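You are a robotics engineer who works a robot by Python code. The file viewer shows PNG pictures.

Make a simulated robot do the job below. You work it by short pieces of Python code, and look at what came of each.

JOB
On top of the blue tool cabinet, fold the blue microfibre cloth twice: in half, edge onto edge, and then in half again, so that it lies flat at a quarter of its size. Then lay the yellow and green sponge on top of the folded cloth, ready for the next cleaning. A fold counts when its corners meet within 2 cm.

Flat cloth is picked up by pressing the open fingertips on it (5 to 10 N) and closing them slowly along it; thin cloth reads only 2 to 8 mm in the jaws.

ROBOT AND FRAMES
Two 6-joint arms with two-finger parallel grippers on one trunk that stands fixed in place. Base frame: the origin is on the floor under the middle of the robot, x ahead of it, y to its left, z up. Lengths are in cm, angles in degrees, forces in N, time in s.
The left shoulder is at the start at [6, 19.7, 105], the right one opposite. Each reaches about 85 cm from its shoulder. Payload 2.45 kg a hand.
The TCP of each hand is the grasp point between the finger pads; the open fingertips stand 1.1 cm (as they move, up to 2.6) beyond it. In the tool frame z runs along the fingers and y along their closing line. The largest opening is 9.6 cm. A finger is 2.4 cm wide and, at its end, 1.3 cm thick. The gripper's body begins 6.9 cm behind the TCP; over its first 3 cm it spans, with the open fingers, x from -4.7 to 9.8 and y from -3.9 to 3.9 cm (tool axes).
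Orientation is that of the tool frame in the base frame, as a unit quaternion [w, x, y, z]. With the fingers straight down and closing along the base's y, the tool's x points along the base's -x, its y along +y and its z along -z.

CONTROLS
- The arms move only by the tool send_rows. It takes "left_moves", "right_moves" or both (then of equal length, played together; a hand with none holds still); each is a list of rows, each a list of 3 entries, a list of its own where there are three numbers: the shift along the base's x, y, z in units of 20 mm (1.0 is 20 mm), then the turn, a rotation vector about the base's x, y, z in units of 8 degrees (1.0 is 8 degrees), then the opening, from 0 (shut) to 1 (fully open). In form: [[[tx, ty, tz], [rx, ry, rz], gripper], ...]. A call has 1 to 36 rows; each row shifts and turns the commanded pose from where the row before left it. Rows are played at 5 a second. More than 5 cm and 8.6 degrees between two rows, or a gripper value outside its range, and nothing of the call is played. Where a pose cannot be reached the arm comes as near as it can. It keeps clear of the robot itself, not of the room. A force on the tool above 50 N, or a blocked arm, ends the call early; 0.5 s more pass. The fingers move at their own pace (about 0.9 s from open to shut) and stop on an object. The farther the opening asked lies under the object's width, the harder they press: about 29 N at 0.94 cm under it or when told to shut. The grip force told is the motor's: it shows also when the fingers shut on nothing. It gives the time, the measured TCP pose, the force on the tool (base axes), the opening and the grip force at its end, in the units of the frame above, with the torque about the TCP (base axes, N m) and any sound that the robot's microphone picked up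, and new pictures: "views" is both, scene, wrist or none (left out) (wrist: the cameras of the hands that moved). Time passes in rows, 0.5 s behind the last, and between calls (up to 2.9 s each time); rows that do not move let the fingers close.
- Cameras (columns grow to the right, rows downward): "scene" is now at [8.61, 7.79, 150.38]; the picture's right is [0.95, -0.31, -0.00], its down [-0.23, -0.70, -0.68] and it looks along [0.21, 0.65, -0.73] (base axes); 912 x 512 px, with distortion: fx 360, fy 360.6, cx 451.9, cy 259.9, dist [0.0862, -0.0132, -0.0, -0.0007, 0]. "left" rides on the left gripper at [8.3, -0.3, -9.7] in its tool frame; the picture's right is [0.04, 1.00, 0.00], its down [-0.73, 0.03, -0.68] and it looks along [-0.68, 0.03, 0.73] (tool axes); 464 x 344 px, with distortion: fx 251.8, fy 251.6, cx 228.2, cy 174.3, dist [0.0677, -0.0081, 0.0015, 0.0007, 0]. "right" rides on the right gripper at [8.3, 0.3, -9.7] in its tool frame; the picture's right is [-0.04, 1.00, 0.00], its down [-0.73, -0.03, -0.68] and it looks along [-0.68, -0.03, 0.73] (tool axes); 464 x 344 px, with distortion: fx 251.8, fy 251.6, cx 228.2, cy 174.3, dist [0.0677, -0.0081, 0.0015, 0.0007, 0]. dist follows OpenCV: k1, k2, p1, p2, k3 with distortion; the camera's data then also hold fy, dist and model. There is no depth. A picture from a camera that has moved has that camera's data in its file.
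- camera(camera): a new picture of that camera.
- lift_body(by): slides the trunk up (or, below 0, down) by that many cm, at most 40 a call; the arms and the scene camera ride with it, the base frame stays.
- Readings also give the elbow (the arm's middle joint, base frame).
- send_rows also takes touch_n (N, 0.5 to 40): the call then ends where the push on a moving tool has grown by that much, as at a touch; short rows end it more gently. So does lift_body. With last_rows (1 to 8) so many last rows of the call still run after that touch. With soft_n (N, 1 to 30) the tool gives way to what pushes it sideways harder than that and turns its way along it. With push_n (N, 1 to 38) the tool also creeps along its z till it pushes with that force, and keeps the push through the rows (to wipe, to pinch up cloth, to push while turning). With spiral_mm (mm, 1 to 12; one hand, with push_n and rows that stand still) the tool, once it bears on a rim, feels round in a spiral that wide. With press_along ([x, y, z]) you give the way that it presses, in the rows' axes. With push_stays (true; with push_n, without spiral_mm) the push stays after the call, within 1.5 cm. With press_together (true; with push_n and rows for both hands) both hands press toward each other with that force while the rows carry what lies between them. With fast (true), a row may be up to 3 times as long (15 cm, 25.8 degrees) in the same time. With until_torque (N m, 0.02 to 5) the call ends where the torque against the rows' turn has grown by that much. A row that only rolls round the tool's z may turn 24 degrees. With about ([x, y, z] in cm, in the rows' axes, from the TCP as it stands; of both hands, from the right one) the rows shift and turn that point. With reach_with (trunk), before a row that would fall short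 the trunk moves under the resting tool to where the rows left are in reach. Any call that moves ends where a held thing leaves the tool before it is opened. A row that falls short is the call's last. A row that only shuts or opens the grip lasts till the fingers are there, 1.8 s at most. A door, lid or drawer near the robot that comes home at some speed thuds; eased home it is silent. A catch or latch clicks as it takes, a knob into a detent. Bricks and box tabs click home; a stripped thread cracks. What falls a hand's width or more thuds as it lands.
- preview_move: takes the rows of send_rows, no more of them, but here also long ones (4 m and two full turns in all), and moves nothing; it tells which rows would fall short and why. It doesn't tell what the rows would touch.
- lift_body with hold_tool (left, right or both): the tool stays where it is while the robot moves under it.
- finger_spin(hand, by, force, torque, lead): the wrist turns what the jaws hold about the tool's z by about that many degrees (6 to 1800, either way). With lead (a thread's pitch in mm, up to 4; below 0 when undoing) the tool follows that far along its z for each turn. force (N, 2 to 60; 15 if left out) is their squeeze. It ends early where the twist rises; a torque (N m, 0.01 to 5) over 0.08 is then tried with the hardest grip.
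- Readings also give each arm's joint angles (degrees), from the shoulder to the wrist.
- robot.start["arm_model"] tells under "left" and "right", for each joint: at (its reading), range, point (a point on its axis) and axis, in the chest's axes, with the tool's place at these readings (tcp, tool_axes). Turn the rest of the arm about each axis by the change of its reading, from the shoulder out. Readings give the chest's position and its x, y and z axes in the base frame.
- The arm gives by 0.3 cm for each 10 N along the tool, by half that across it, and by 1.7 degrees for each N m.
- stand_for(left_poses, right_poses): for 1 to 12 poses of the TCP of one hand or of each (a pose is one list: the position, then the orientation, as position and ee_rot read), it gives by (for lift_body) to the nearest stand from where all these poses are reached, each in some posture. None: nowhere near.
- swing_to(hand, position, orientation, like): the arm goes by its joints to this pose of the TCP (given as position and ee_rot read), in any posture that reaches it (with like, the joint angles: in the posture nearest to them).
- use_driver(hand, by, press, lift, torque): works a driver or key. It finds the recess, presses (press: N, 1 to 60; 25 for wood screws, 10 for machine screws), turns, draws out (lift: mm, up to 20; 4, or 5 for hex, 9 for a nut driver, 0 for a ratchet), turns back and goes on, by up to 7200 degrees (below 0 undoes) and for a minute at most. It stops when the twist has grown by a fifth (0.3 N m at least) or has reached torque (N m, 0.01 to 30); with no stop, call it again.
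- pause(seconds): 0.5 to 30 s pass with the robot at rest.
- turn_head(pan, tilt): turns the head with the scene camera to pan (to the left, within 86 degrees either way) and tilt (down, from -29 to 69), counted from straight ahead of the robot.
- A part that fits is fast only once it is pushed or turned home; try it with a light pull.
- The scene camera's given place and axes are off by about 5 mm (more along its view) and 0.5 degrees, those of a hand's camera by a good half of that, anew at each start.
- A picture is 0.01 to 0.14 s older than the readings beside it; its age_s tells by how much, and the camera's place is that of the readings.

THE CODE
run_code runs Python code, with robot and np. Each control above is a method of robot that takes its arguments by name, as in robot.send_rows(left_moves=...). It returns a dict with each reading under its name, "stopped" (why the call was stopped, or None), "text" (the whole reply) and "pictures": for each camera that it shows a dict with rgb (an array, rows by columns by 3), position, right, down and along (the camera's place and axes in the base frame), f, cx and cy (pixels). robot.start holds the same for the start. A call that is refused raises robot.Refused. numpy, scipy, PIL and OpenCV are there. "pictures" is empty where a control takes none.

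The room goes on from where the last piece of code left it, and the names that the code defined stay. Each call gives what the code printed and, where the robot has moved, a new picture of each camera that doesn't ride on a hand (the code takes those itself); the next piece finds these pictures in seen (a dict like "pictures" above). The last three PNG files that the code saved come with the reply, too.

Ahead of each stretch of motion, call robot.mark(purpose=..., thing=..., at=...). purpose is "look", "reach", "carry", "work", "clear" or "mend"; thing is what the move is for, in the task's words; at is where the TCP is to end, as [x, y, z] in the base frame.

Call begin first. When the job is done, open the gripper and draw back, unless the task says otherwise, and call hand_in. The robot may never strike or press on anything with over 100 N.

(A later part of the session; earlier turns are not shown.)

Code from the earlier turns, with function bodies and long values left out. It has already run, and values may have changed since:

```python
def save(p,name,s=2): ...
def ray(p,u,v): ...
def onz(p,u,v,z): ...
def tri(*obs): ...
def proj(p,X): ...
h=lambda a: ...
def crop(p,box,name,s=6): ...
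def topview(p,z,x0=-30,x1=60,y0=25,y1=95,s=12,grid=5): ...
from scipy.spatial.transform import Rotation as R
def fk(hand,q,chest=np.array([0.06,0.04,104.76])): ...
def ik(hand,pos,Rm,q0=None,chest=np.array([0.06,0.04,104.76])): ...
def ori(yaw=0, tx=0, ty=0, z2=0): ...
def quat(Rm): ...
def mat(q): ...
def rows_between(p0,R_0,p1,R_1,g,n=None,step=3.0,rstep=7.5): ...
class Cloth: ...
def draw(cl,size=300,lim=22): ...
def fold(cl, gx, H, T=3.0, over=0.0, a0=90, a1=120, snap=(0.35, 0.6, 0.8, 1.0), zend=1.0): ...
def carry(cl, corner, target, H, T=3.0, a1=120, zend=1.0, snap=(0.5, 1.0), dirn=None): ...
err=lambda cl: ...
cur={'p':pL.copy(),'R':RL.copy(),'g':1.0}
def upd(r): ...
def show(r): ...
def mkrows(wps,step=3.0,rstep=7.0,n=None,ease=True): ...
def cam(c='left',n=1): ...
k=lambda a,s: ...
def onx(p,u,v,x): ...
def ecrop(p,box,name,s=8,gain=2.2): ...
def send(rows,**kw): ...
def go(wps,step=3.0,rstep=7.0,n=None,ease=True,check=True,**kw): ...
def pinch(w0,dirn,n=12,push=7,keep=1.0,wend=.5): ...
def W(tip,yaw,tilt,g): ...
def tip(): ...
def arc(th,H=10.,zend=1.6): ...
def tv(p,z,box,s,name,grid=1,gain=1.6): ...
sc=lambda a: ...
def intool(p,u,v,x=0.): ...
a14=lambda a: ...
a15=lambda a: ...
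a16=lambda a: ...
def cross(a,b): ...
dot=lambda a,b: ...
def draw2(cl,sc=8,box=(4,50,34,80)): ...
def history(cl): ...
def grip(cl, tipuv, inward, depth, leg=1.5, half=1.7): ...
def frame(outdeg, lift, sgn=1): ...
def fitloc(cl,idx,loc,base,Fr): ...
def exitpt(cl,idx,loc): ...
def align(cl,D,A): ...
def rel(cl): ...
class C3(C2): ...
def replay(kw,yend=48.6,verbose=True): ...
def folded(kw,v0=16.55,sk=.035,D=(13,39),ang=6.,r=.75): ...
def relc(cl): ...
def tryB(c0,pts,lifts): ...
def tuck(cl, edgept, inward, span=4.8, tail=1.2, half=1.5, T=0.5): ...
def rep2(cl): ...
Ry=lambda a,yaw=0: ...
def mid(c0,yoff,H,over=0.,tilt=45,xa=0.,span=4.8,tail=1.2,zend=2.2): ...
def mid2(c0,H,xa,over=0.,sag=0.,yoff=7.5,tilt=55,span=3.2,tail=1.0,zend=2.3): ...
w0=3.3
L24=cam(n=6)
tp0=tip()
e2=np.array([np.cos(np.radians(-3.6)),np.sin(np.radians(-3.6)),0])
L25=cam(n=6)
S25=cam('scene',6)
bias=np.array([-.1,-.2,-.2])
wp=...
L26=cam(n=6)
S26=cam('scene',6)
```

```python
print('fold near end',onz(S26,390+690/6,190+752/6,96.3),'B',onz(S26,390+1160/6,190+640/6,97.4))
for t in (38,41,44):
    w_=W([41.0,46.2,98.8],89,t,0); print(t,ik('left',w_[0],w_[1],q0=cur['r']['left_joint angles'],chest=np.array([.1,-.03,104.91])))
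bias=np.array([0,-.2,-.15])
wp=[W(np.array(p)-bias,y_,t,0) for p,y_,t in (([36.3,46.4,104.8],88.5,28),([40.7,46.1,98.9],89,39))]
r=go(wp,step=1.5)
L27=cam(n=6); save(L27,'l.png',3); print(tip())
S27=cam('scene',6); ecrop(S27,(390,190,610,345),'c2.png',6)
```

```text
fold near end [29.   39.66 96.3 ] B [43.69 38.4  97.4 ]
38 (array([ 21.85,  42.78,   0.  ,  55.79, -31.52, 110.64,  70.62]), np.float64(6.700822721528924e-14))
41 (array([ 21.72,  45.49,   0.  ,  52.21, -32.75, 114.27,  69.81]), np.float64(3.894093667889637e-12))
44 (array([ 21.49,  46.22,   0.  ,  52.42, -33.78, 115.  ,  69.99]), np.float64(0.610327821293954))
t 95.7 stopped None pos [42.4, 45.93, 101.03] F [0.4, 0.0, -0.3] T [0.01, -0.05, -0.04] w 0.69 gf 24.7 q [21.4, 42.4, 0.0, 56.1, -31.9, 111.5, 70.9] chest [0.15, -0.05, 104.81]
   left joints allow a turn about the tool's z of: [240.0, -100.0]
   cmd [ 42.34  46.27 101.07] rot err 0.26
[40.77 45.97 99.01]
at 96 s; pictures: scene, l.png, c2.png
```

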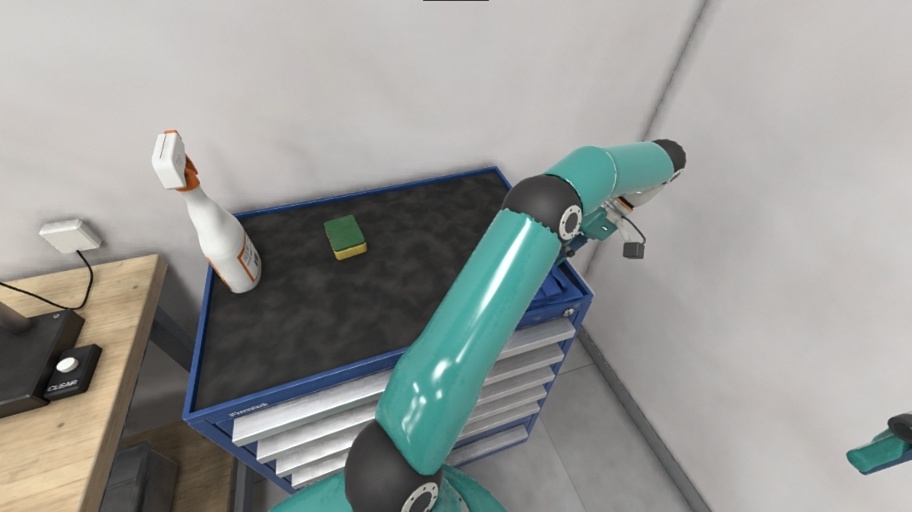

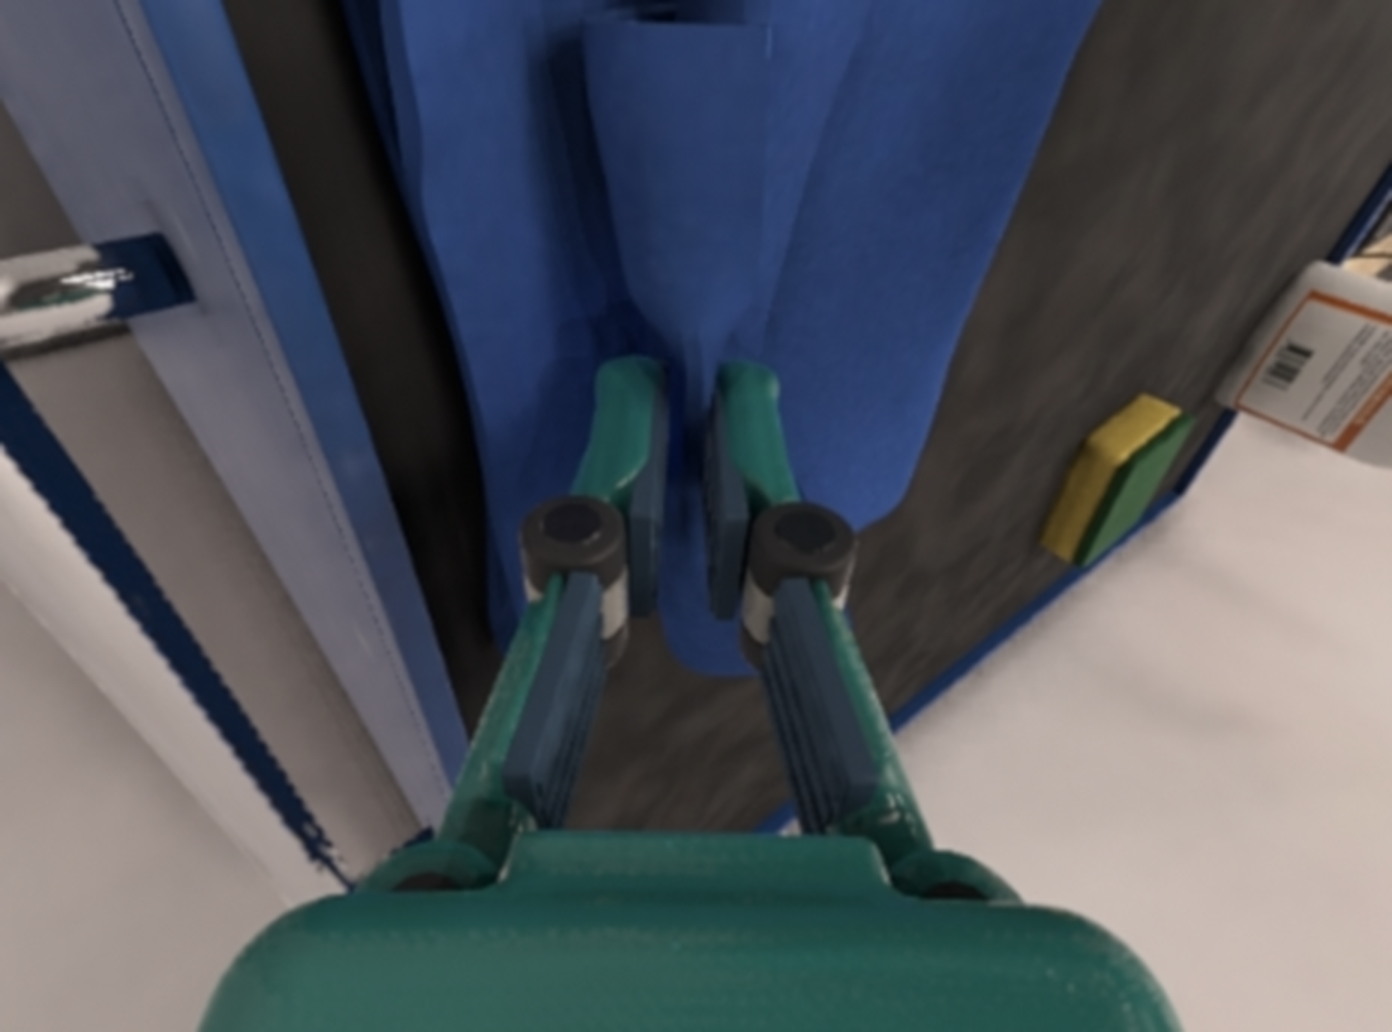

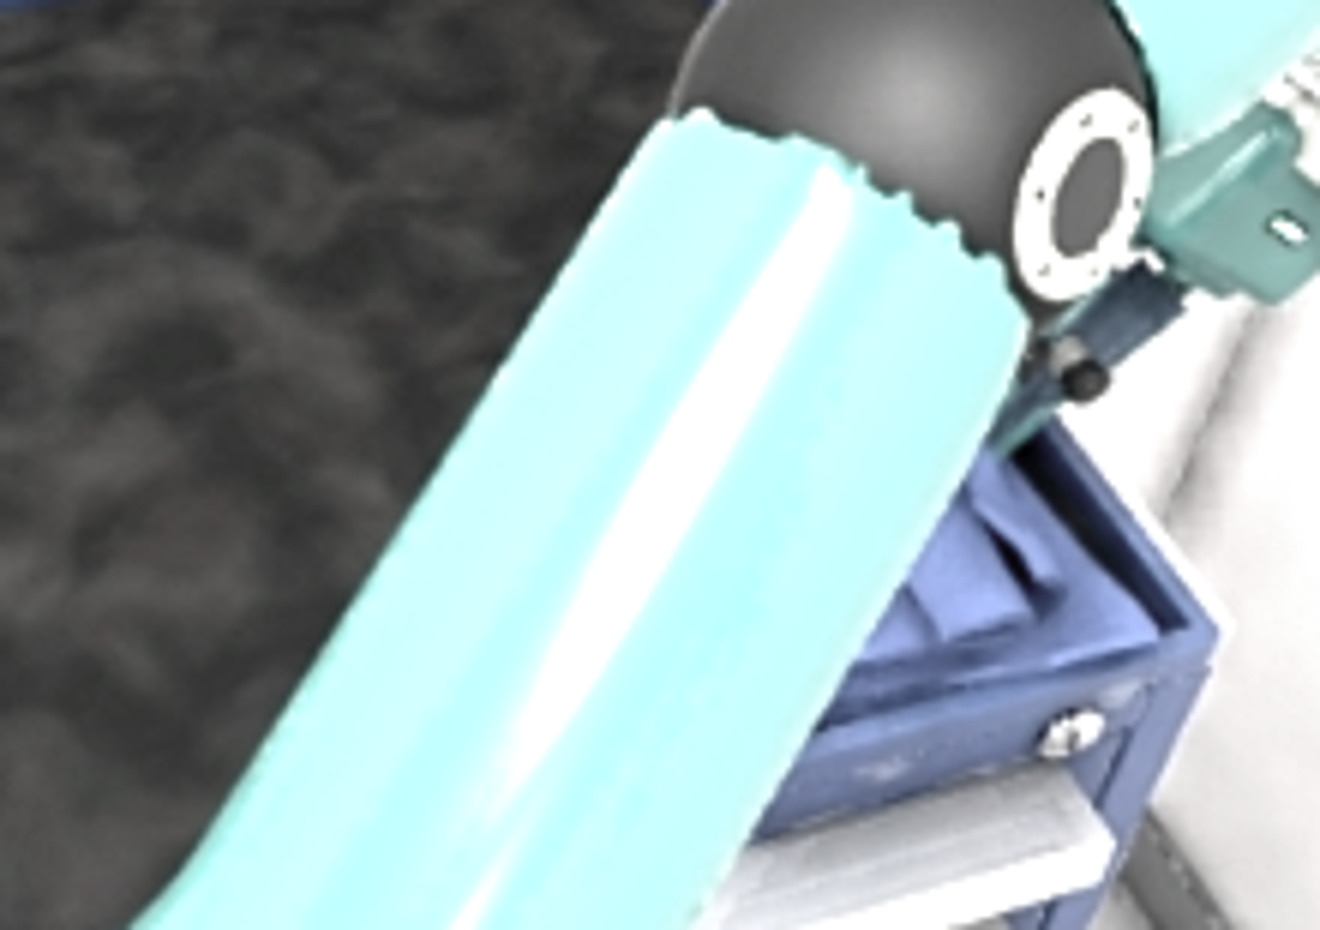

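```python
S27=cam('scene',10); ecrop(S27,(515,255,595,325),'c2.png',14)
tv(S27,97.5,(28,48,35,52),50,'t1.png',gain=2)
tv(L27,97.0,(26,48,38,60),44,'t2.png',gain=2)
```

```text
at 96 s; pictures: c2.png, t1.png, t2.png
```

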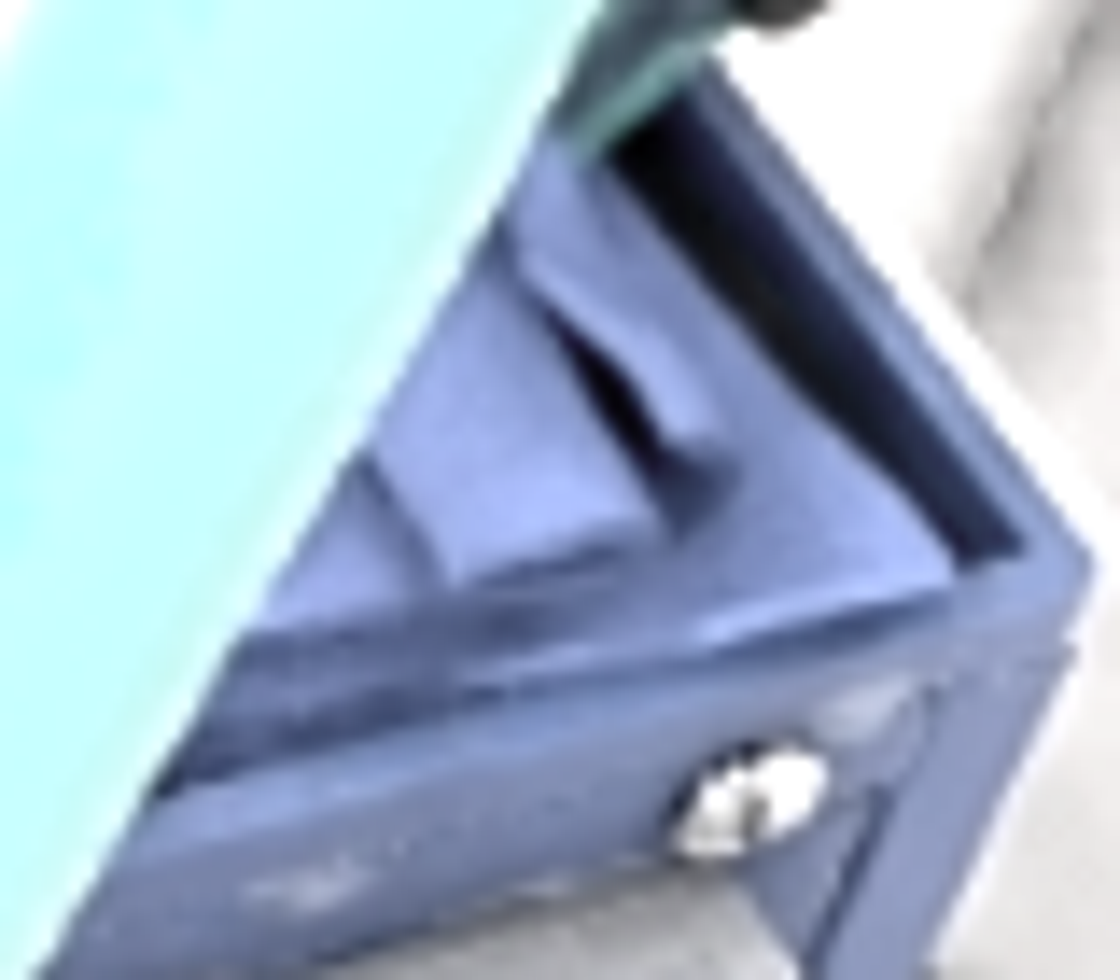

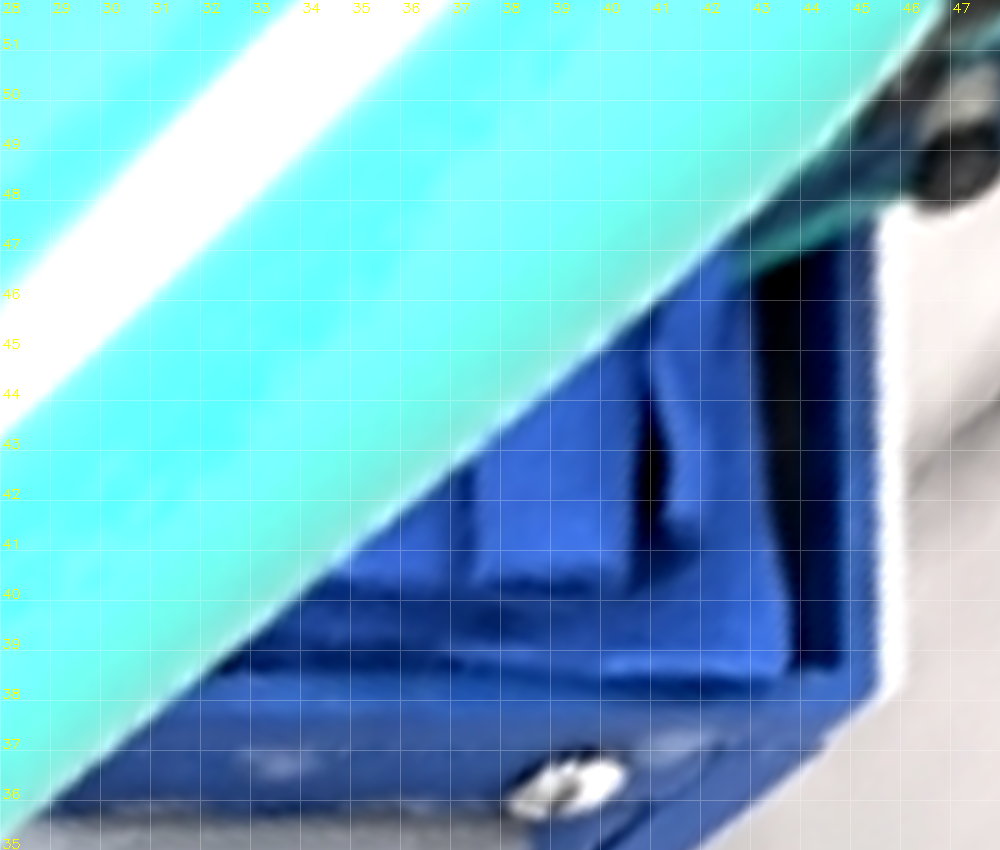

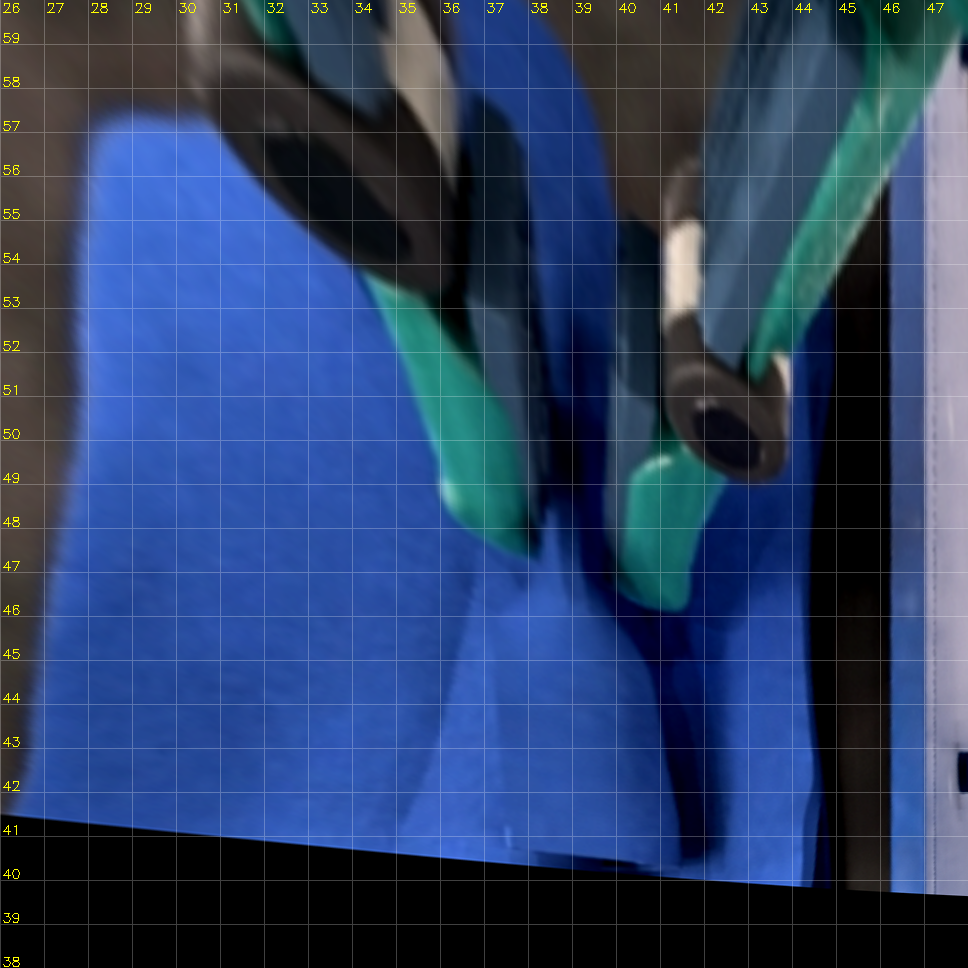

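```python
c0_=cur['cmd'].copy()
r=go([(c0_+[-.1,-.8,.9],cur['Rc'],0),(c0_+[0,-1.5,-.1],cur['Rc'],0)],n=5)
L28=cam(n=6); save(L28,'l.png',3); print(tip())
S28=cam('scene',10); tv(S28,97.5,(28,48,35,52),50,'t1.png',gain=2)
```

```text
t 97.0 stopped None pos [42.38, 44.65, 100.96] F [-0.6, 0.3, -1.4] T [-0.02, 0.0, -0.02] w 0.69 gf 25.3 q [20.2, 41.2, 0.0, 59.7, -30.8, 110.2, 73.3] chest [0.13, -0.03, 104.81]
   left joints allow a turn about the tool's z of: [240.0, -90.0]
   cmd [ 42.34  44.77 100.97] rot err 0.26
[40.75 44.69 98.94]
at 97 s; pictures: scene, l.png, t1.png
```

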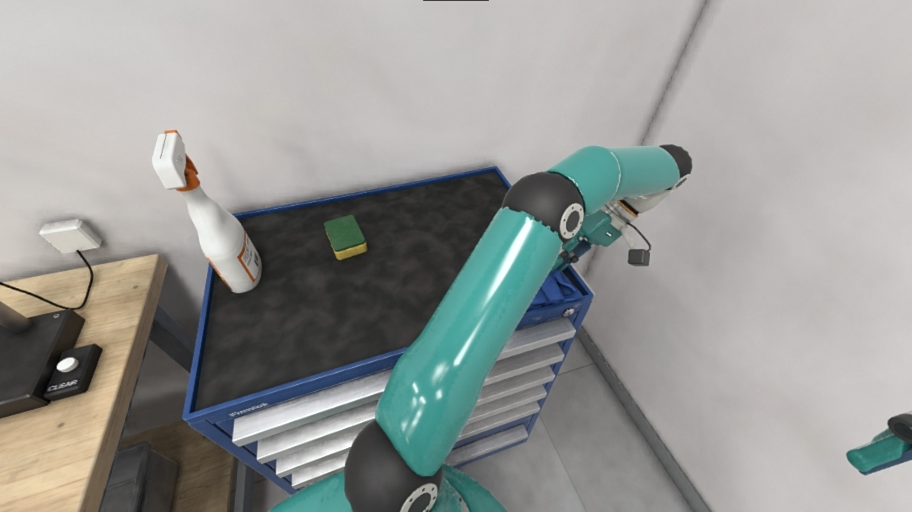

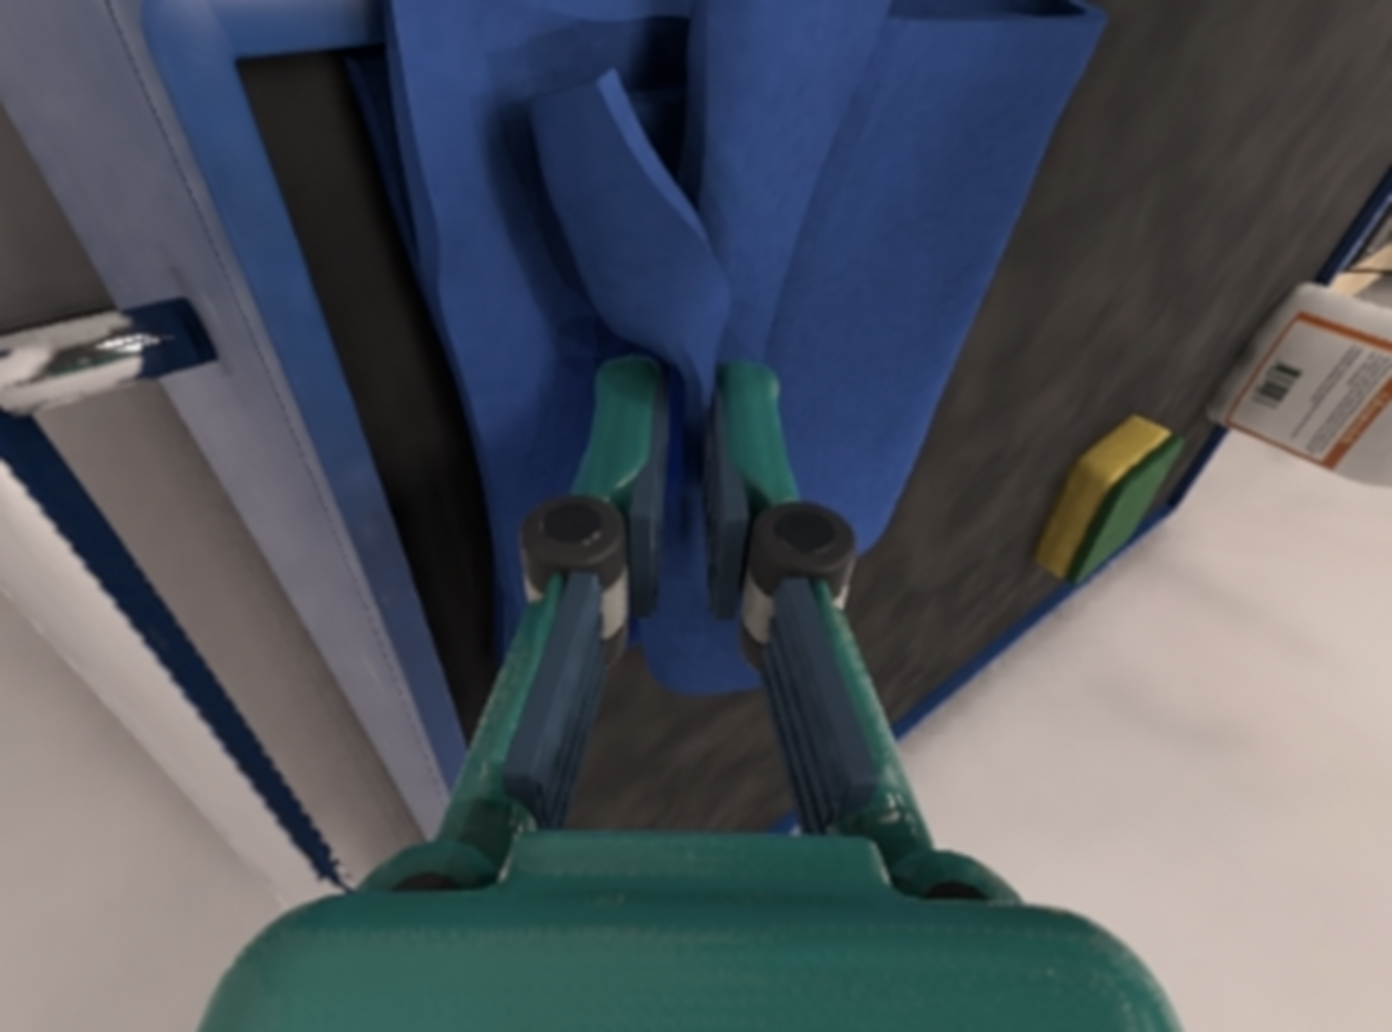

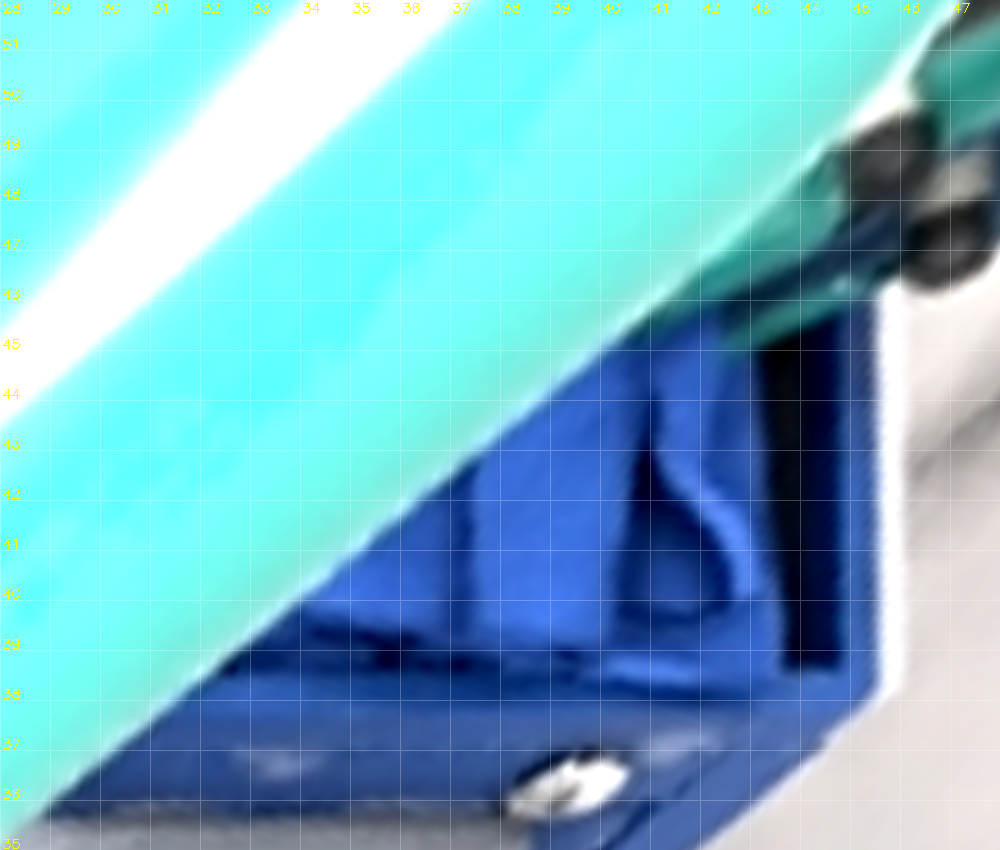

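```python
robot.mark(purpose='clear',thing='end of the folded blue microfibre cloth',at=[46.5,44.7,104])
Rm=cur['Rc']; w=3.6
r=go([(cur['cmd']+Rm[:,1]*(w-.7)/2,Rm,w/9.6)],n=4,ease=False)
L29=cam(n=6); save(L29,'l.png',3); print(tip())
S29=cam('scene',10); ecrop(S29,(515,245,595,325),'c2.png',12)
```

```text
t 98.1 stopped None pos [41.33, 44.61, 101.82] F [0.4, 0.1, -0.4] T [0.0, 0.0, 0.0] w 3.6 gf 0.0 q [20.3, 38.7, 0.0, 62.4, -30.9, 109.9, 73.3] chest [0.11, -0.04, 104.81]
   left joints allow a turn about the tool's z of: [240.0, -90.0]
   cmd [ 41.21  44.79 101.88] rot err 0.35
[39.7  44.65 99.8 ]
at 99 s; pictures: scene, l.png, c2.png
```

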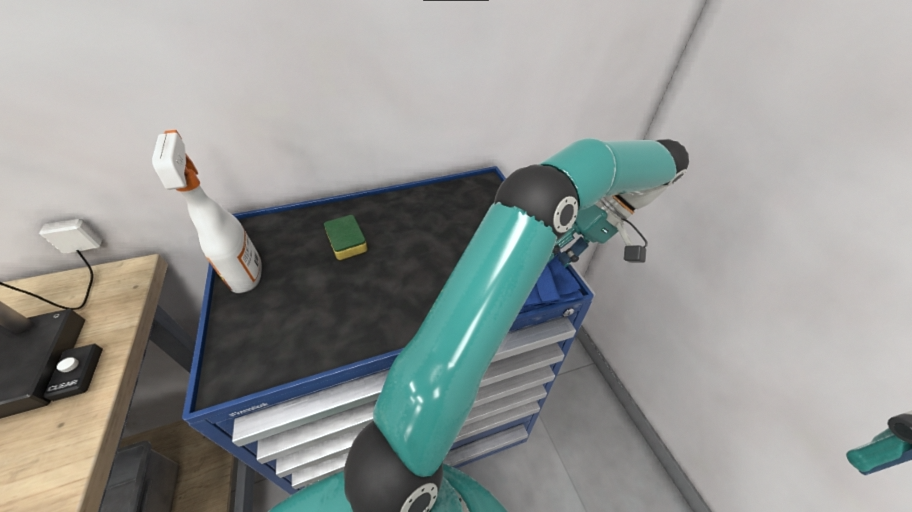

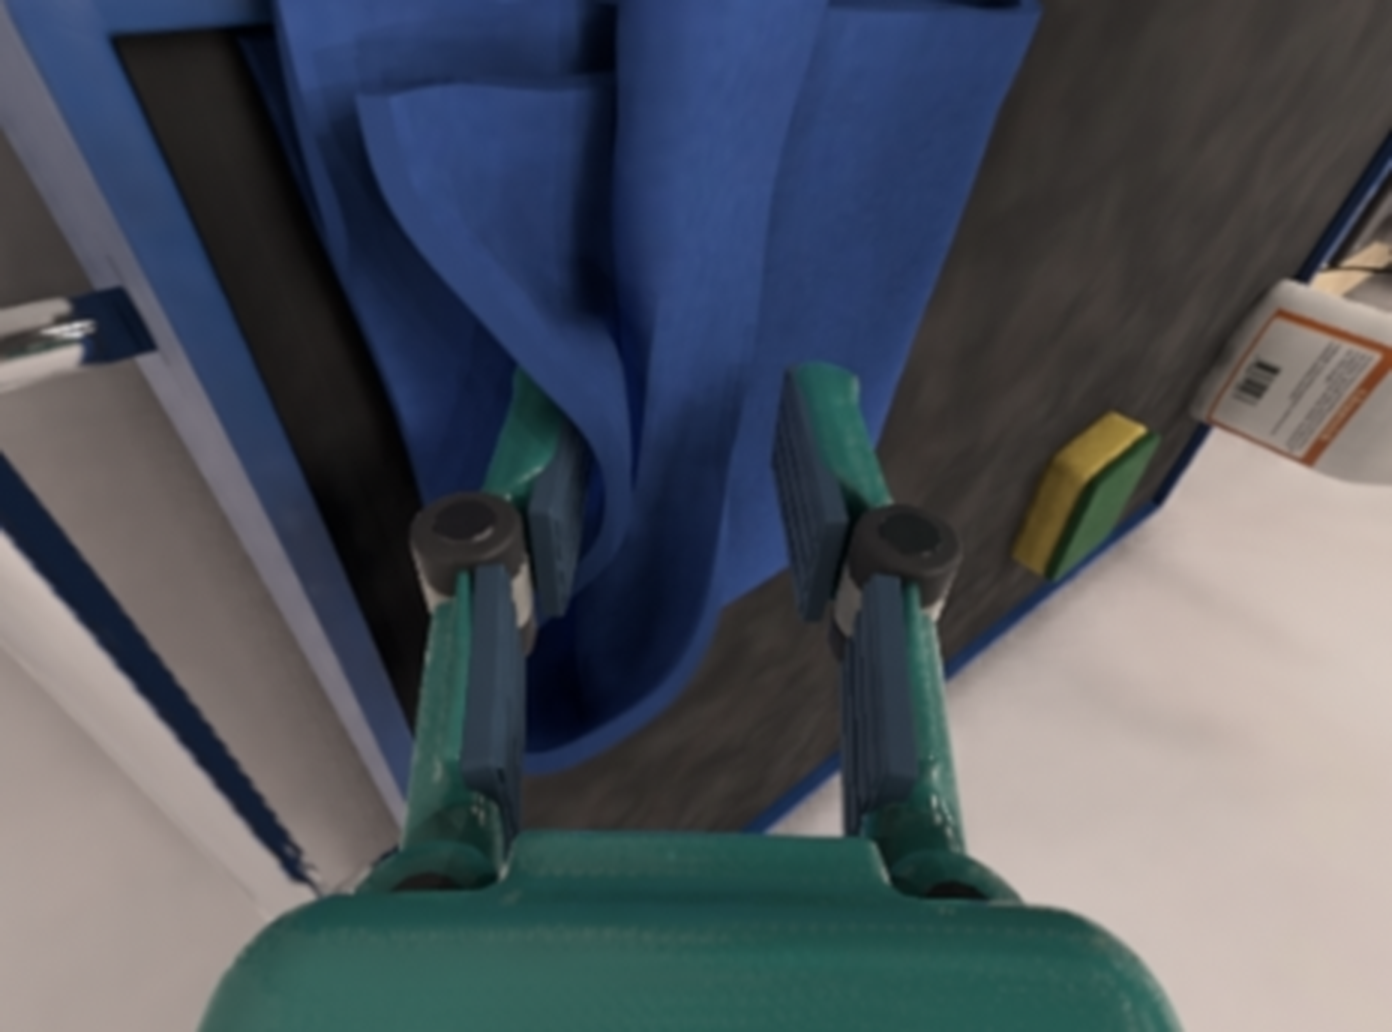

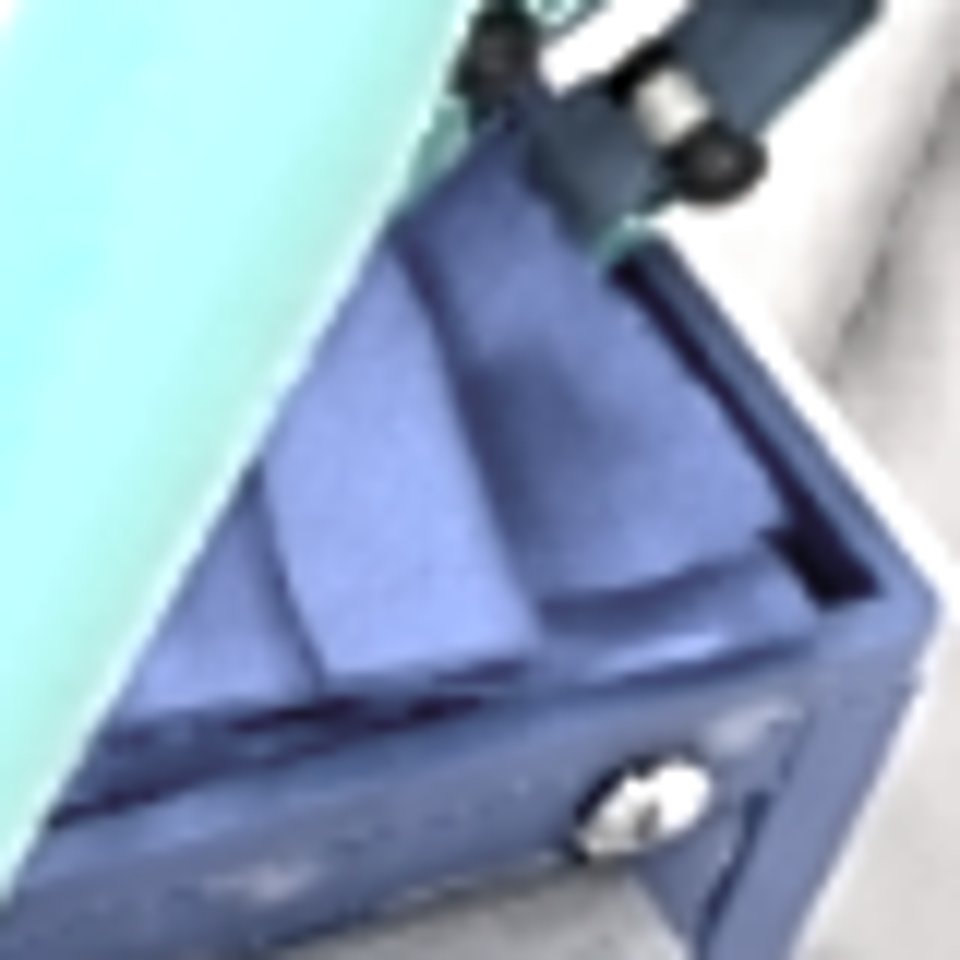

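```python
import inspect
L30=cam('left',4); S30=cam('scene',4)
save(L30,'L30.png',2)
print(cur.keys()); print(tip())
print(L30['position'],L30['along'])
```

```text
dict_keys(['p', 'R', 'g', 'r', 'cmd', 'Rc'])
[39.7  44.65 99.8 ]
[ 47.64  36.49 109.38] [-0.47  0.69 -0.55]
at 99 s; pictures: L30.png
```

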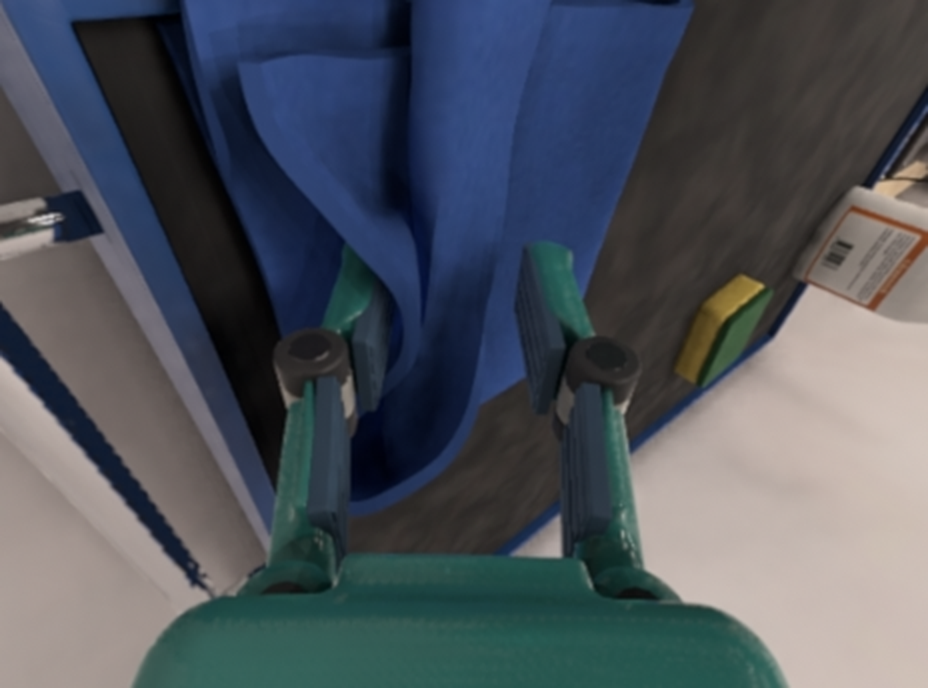

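```python
ecrop(L30,(70,0,360,280),'L30z.png',4)
for P in [(29,38,96),(46,56,96),(41,45,101)]: print(proj(S30,np.array(P,float)))
ecrop(S30,(490,150,660,290),'S30z.png',7)
save(S30,'S30.png',1.5)
```

```text
[[508.65 323.82]]
[[546.25 236.04]]
[[555.74 261.11]]
at 99 s; pictures: L30z.png, S30z.png, S30.png
```

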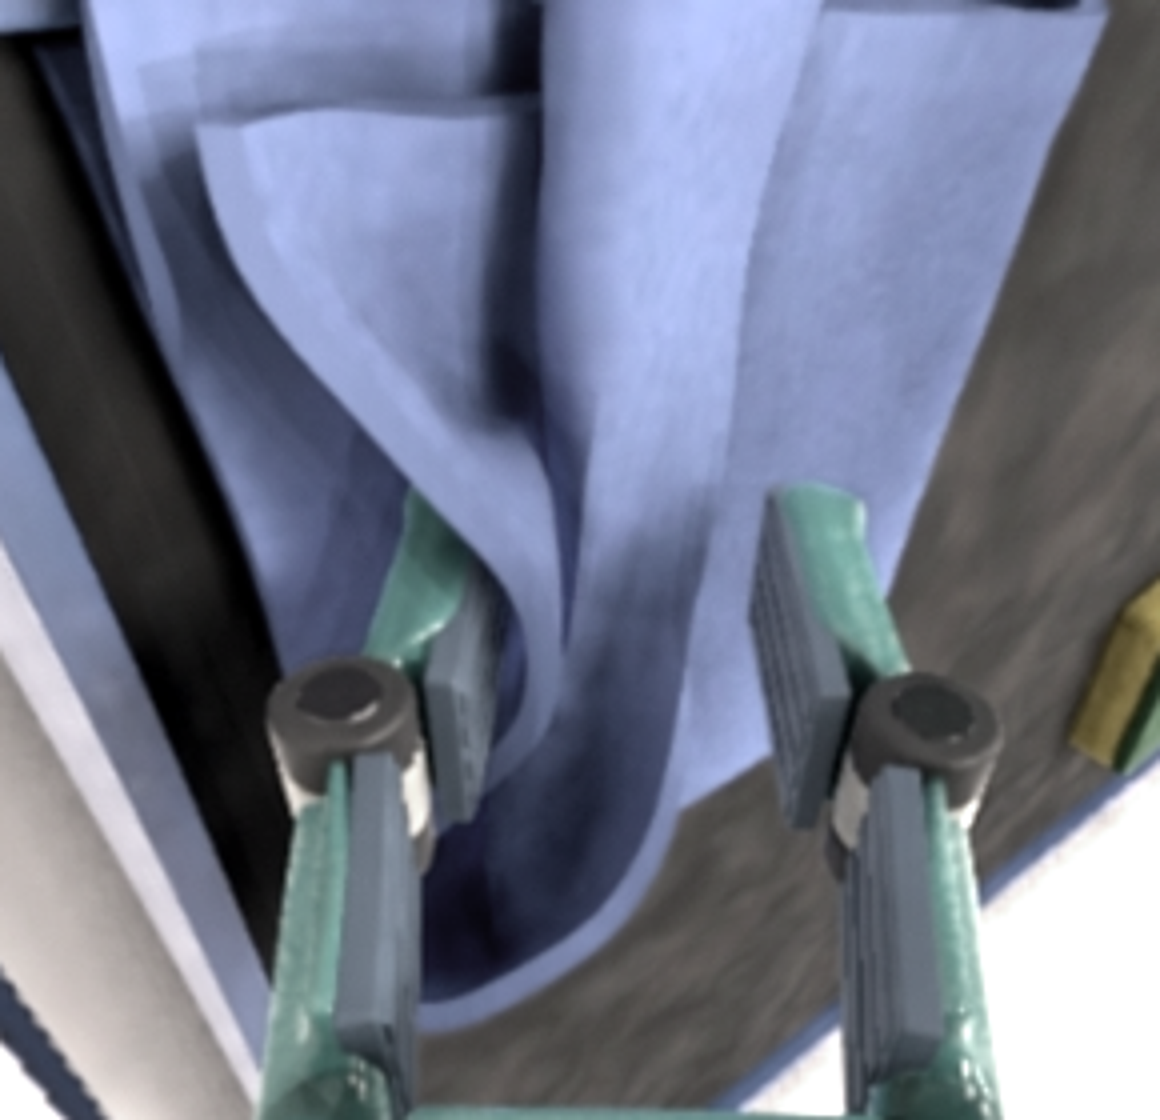

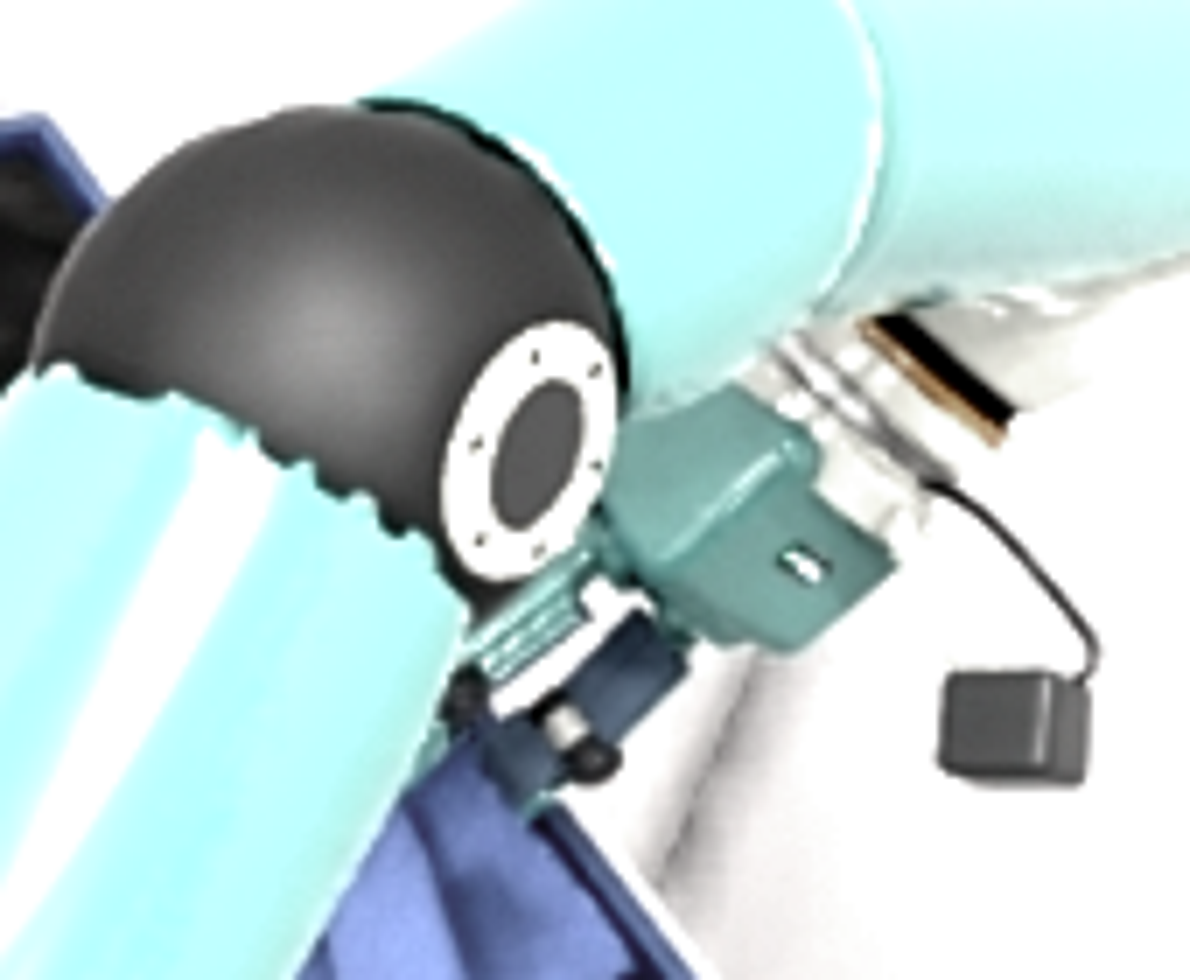

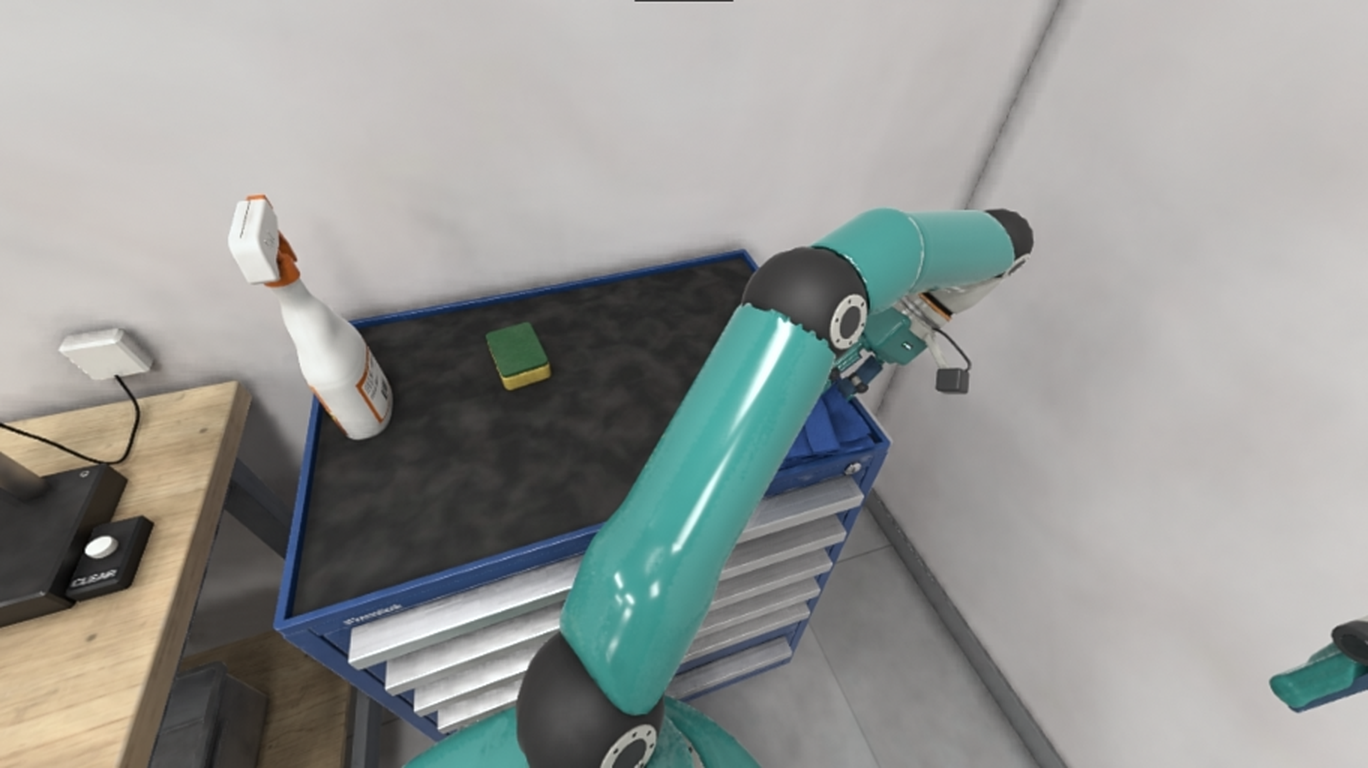

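```python
def TIPw(w):
    l=6.2;a=.75; s=(w/2-a)/l; return 2.6-l*(1-np.sqrt(1-s*s))
def UL(U,Lw,y,yaw=89):
    U=np.array(U,float);Lw=np.array(Lw,float); w=np.linalg.norm(U-Lw); t=np.degrees(np.arctan2(U[1]-Lw[1],Lw[0]-U[0]))
    m=(U+Lw)/2; Rm=ori(0,t,0,yaw); return (np.array([m[0],y,m[1]])-TIPw(w)*Rm[:,2],Rm,w/9.6)
Rc=cur['Rc']; c=cur['cmd']; m=c+TIPw(3.6)*Rc[:,2]; print('cmd fingers',m+1.8*Rc[:,1],m-1.8*Rc[:,1])
seq=[((38.0,101.0),(41.3,98.75),44.8),((37.7,101.0),(41.9,98.75),44.8),((37.4,101.0),(42.6,98.8),44.8),((37.1,100.95),(43.3,98.9),44.8),((36.8,100.8),(44.0,99.1),44.7),((36.6,100.6),(44.5,99.4),44.3),((36.4,100.4),(44.6,99.8),43.6),((36.3,100.25),(44.6,100.3),43.0),((36.3,100.2),(44.6,100.6),42.7)]
def rows_from(poses):
    p=cur['cmd'].copy(); Rp=cur['Rc']; rows=[]
    for q,Rq,g in poses:
        rows.append([((q-p)/2).tolist(),(R.from_matrix(Rq@Rp.T).as_rotvec(degrees=True)/8).tolist(),float(g)]); p=q;Rp=Rq
    return rows
poses=[UL(*s) for s in seq]; rows=rows_from(poses)
for r_ in rows: print(np.round(r_[0],2),np.round(r_[1],2),round(r_[2]*9.6,2))
print(robot.preview_move(left_moves=rows)['text'])
print('right wall',onz(S30,587,333,0),onz(S30,700,505,0))
```

```text
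cmd fingers [ 38.23  44.84 101.06] [41.03 44.79 98.8 ]
[-0.08 -0.01  0.02] [-0.01 -0.59 -0.  ] 3.99
[-0.06  0.    0.03] [-0.01 -0.76  0.  ] 4.76
[-0.03  0.   -0.  ] [-0.01 -0.66 -0.  ] 5.65
[-0.01  0.   -0.04] [-0.01 -0.58  0.  ] 6.53
[-0.01 -0.05 -0.07] [-0.01 -0.63 -0.  ] 7.4
[-0.01 -0.2  -0.05] [-0.01 -0.58  0.  ] 7.99
[-0.09 -0.35  0.02] [-0.01 -0.56 -0.  ] 8.22
[-0.09 -0.3   0.08] [-0.01 -0.57  0.  ] 8.3
[-0.03 -0.15  0.06] [-0.01 -0.3  -0.  ] 8.31
every row is in reach
right wall [98.02 75.52  0.  ] [96.38  7.5   0.  ]
at 99 s; pictures: scene
```

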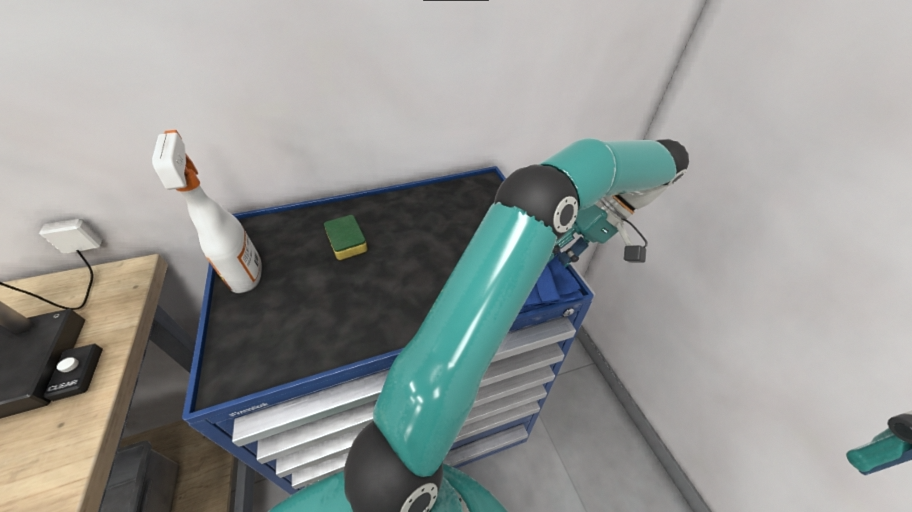

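```python
robot.mark(purpose='work',thing='blue microfibre cloth: let the edge down and smooth the hem flat',at=poses[-1][0].tolist())
r=send(rows)
L31=cam('left',4); S31=cam('scene',4)
save(L31,'L31.png',2); ecrop(L31,(70,0,400,280),'L31z.png',3); ecrop(S31,(480,210,620,350),'S31z.png',7)
```

```text
t 101.1 stopped None pos [40.24, 42.4, 101.79] F [0.1, -0.1, 0.0] T [-0.01, -0.01, 0.01] w 8.23 gf 0.0 q [23.9, 8.3, 0.0, 102.7, -20.1, 59.2, 73.5] chest [0.12, -0.09, 104.87]
   left joints allow a turn about the tool's z of: [240.0, -100.0]
   cmd [ 40.37  42.7  101.98] rot err 0.5
at 101 s; pictures: scene, L31.png, L31z.png, S31z.png
```

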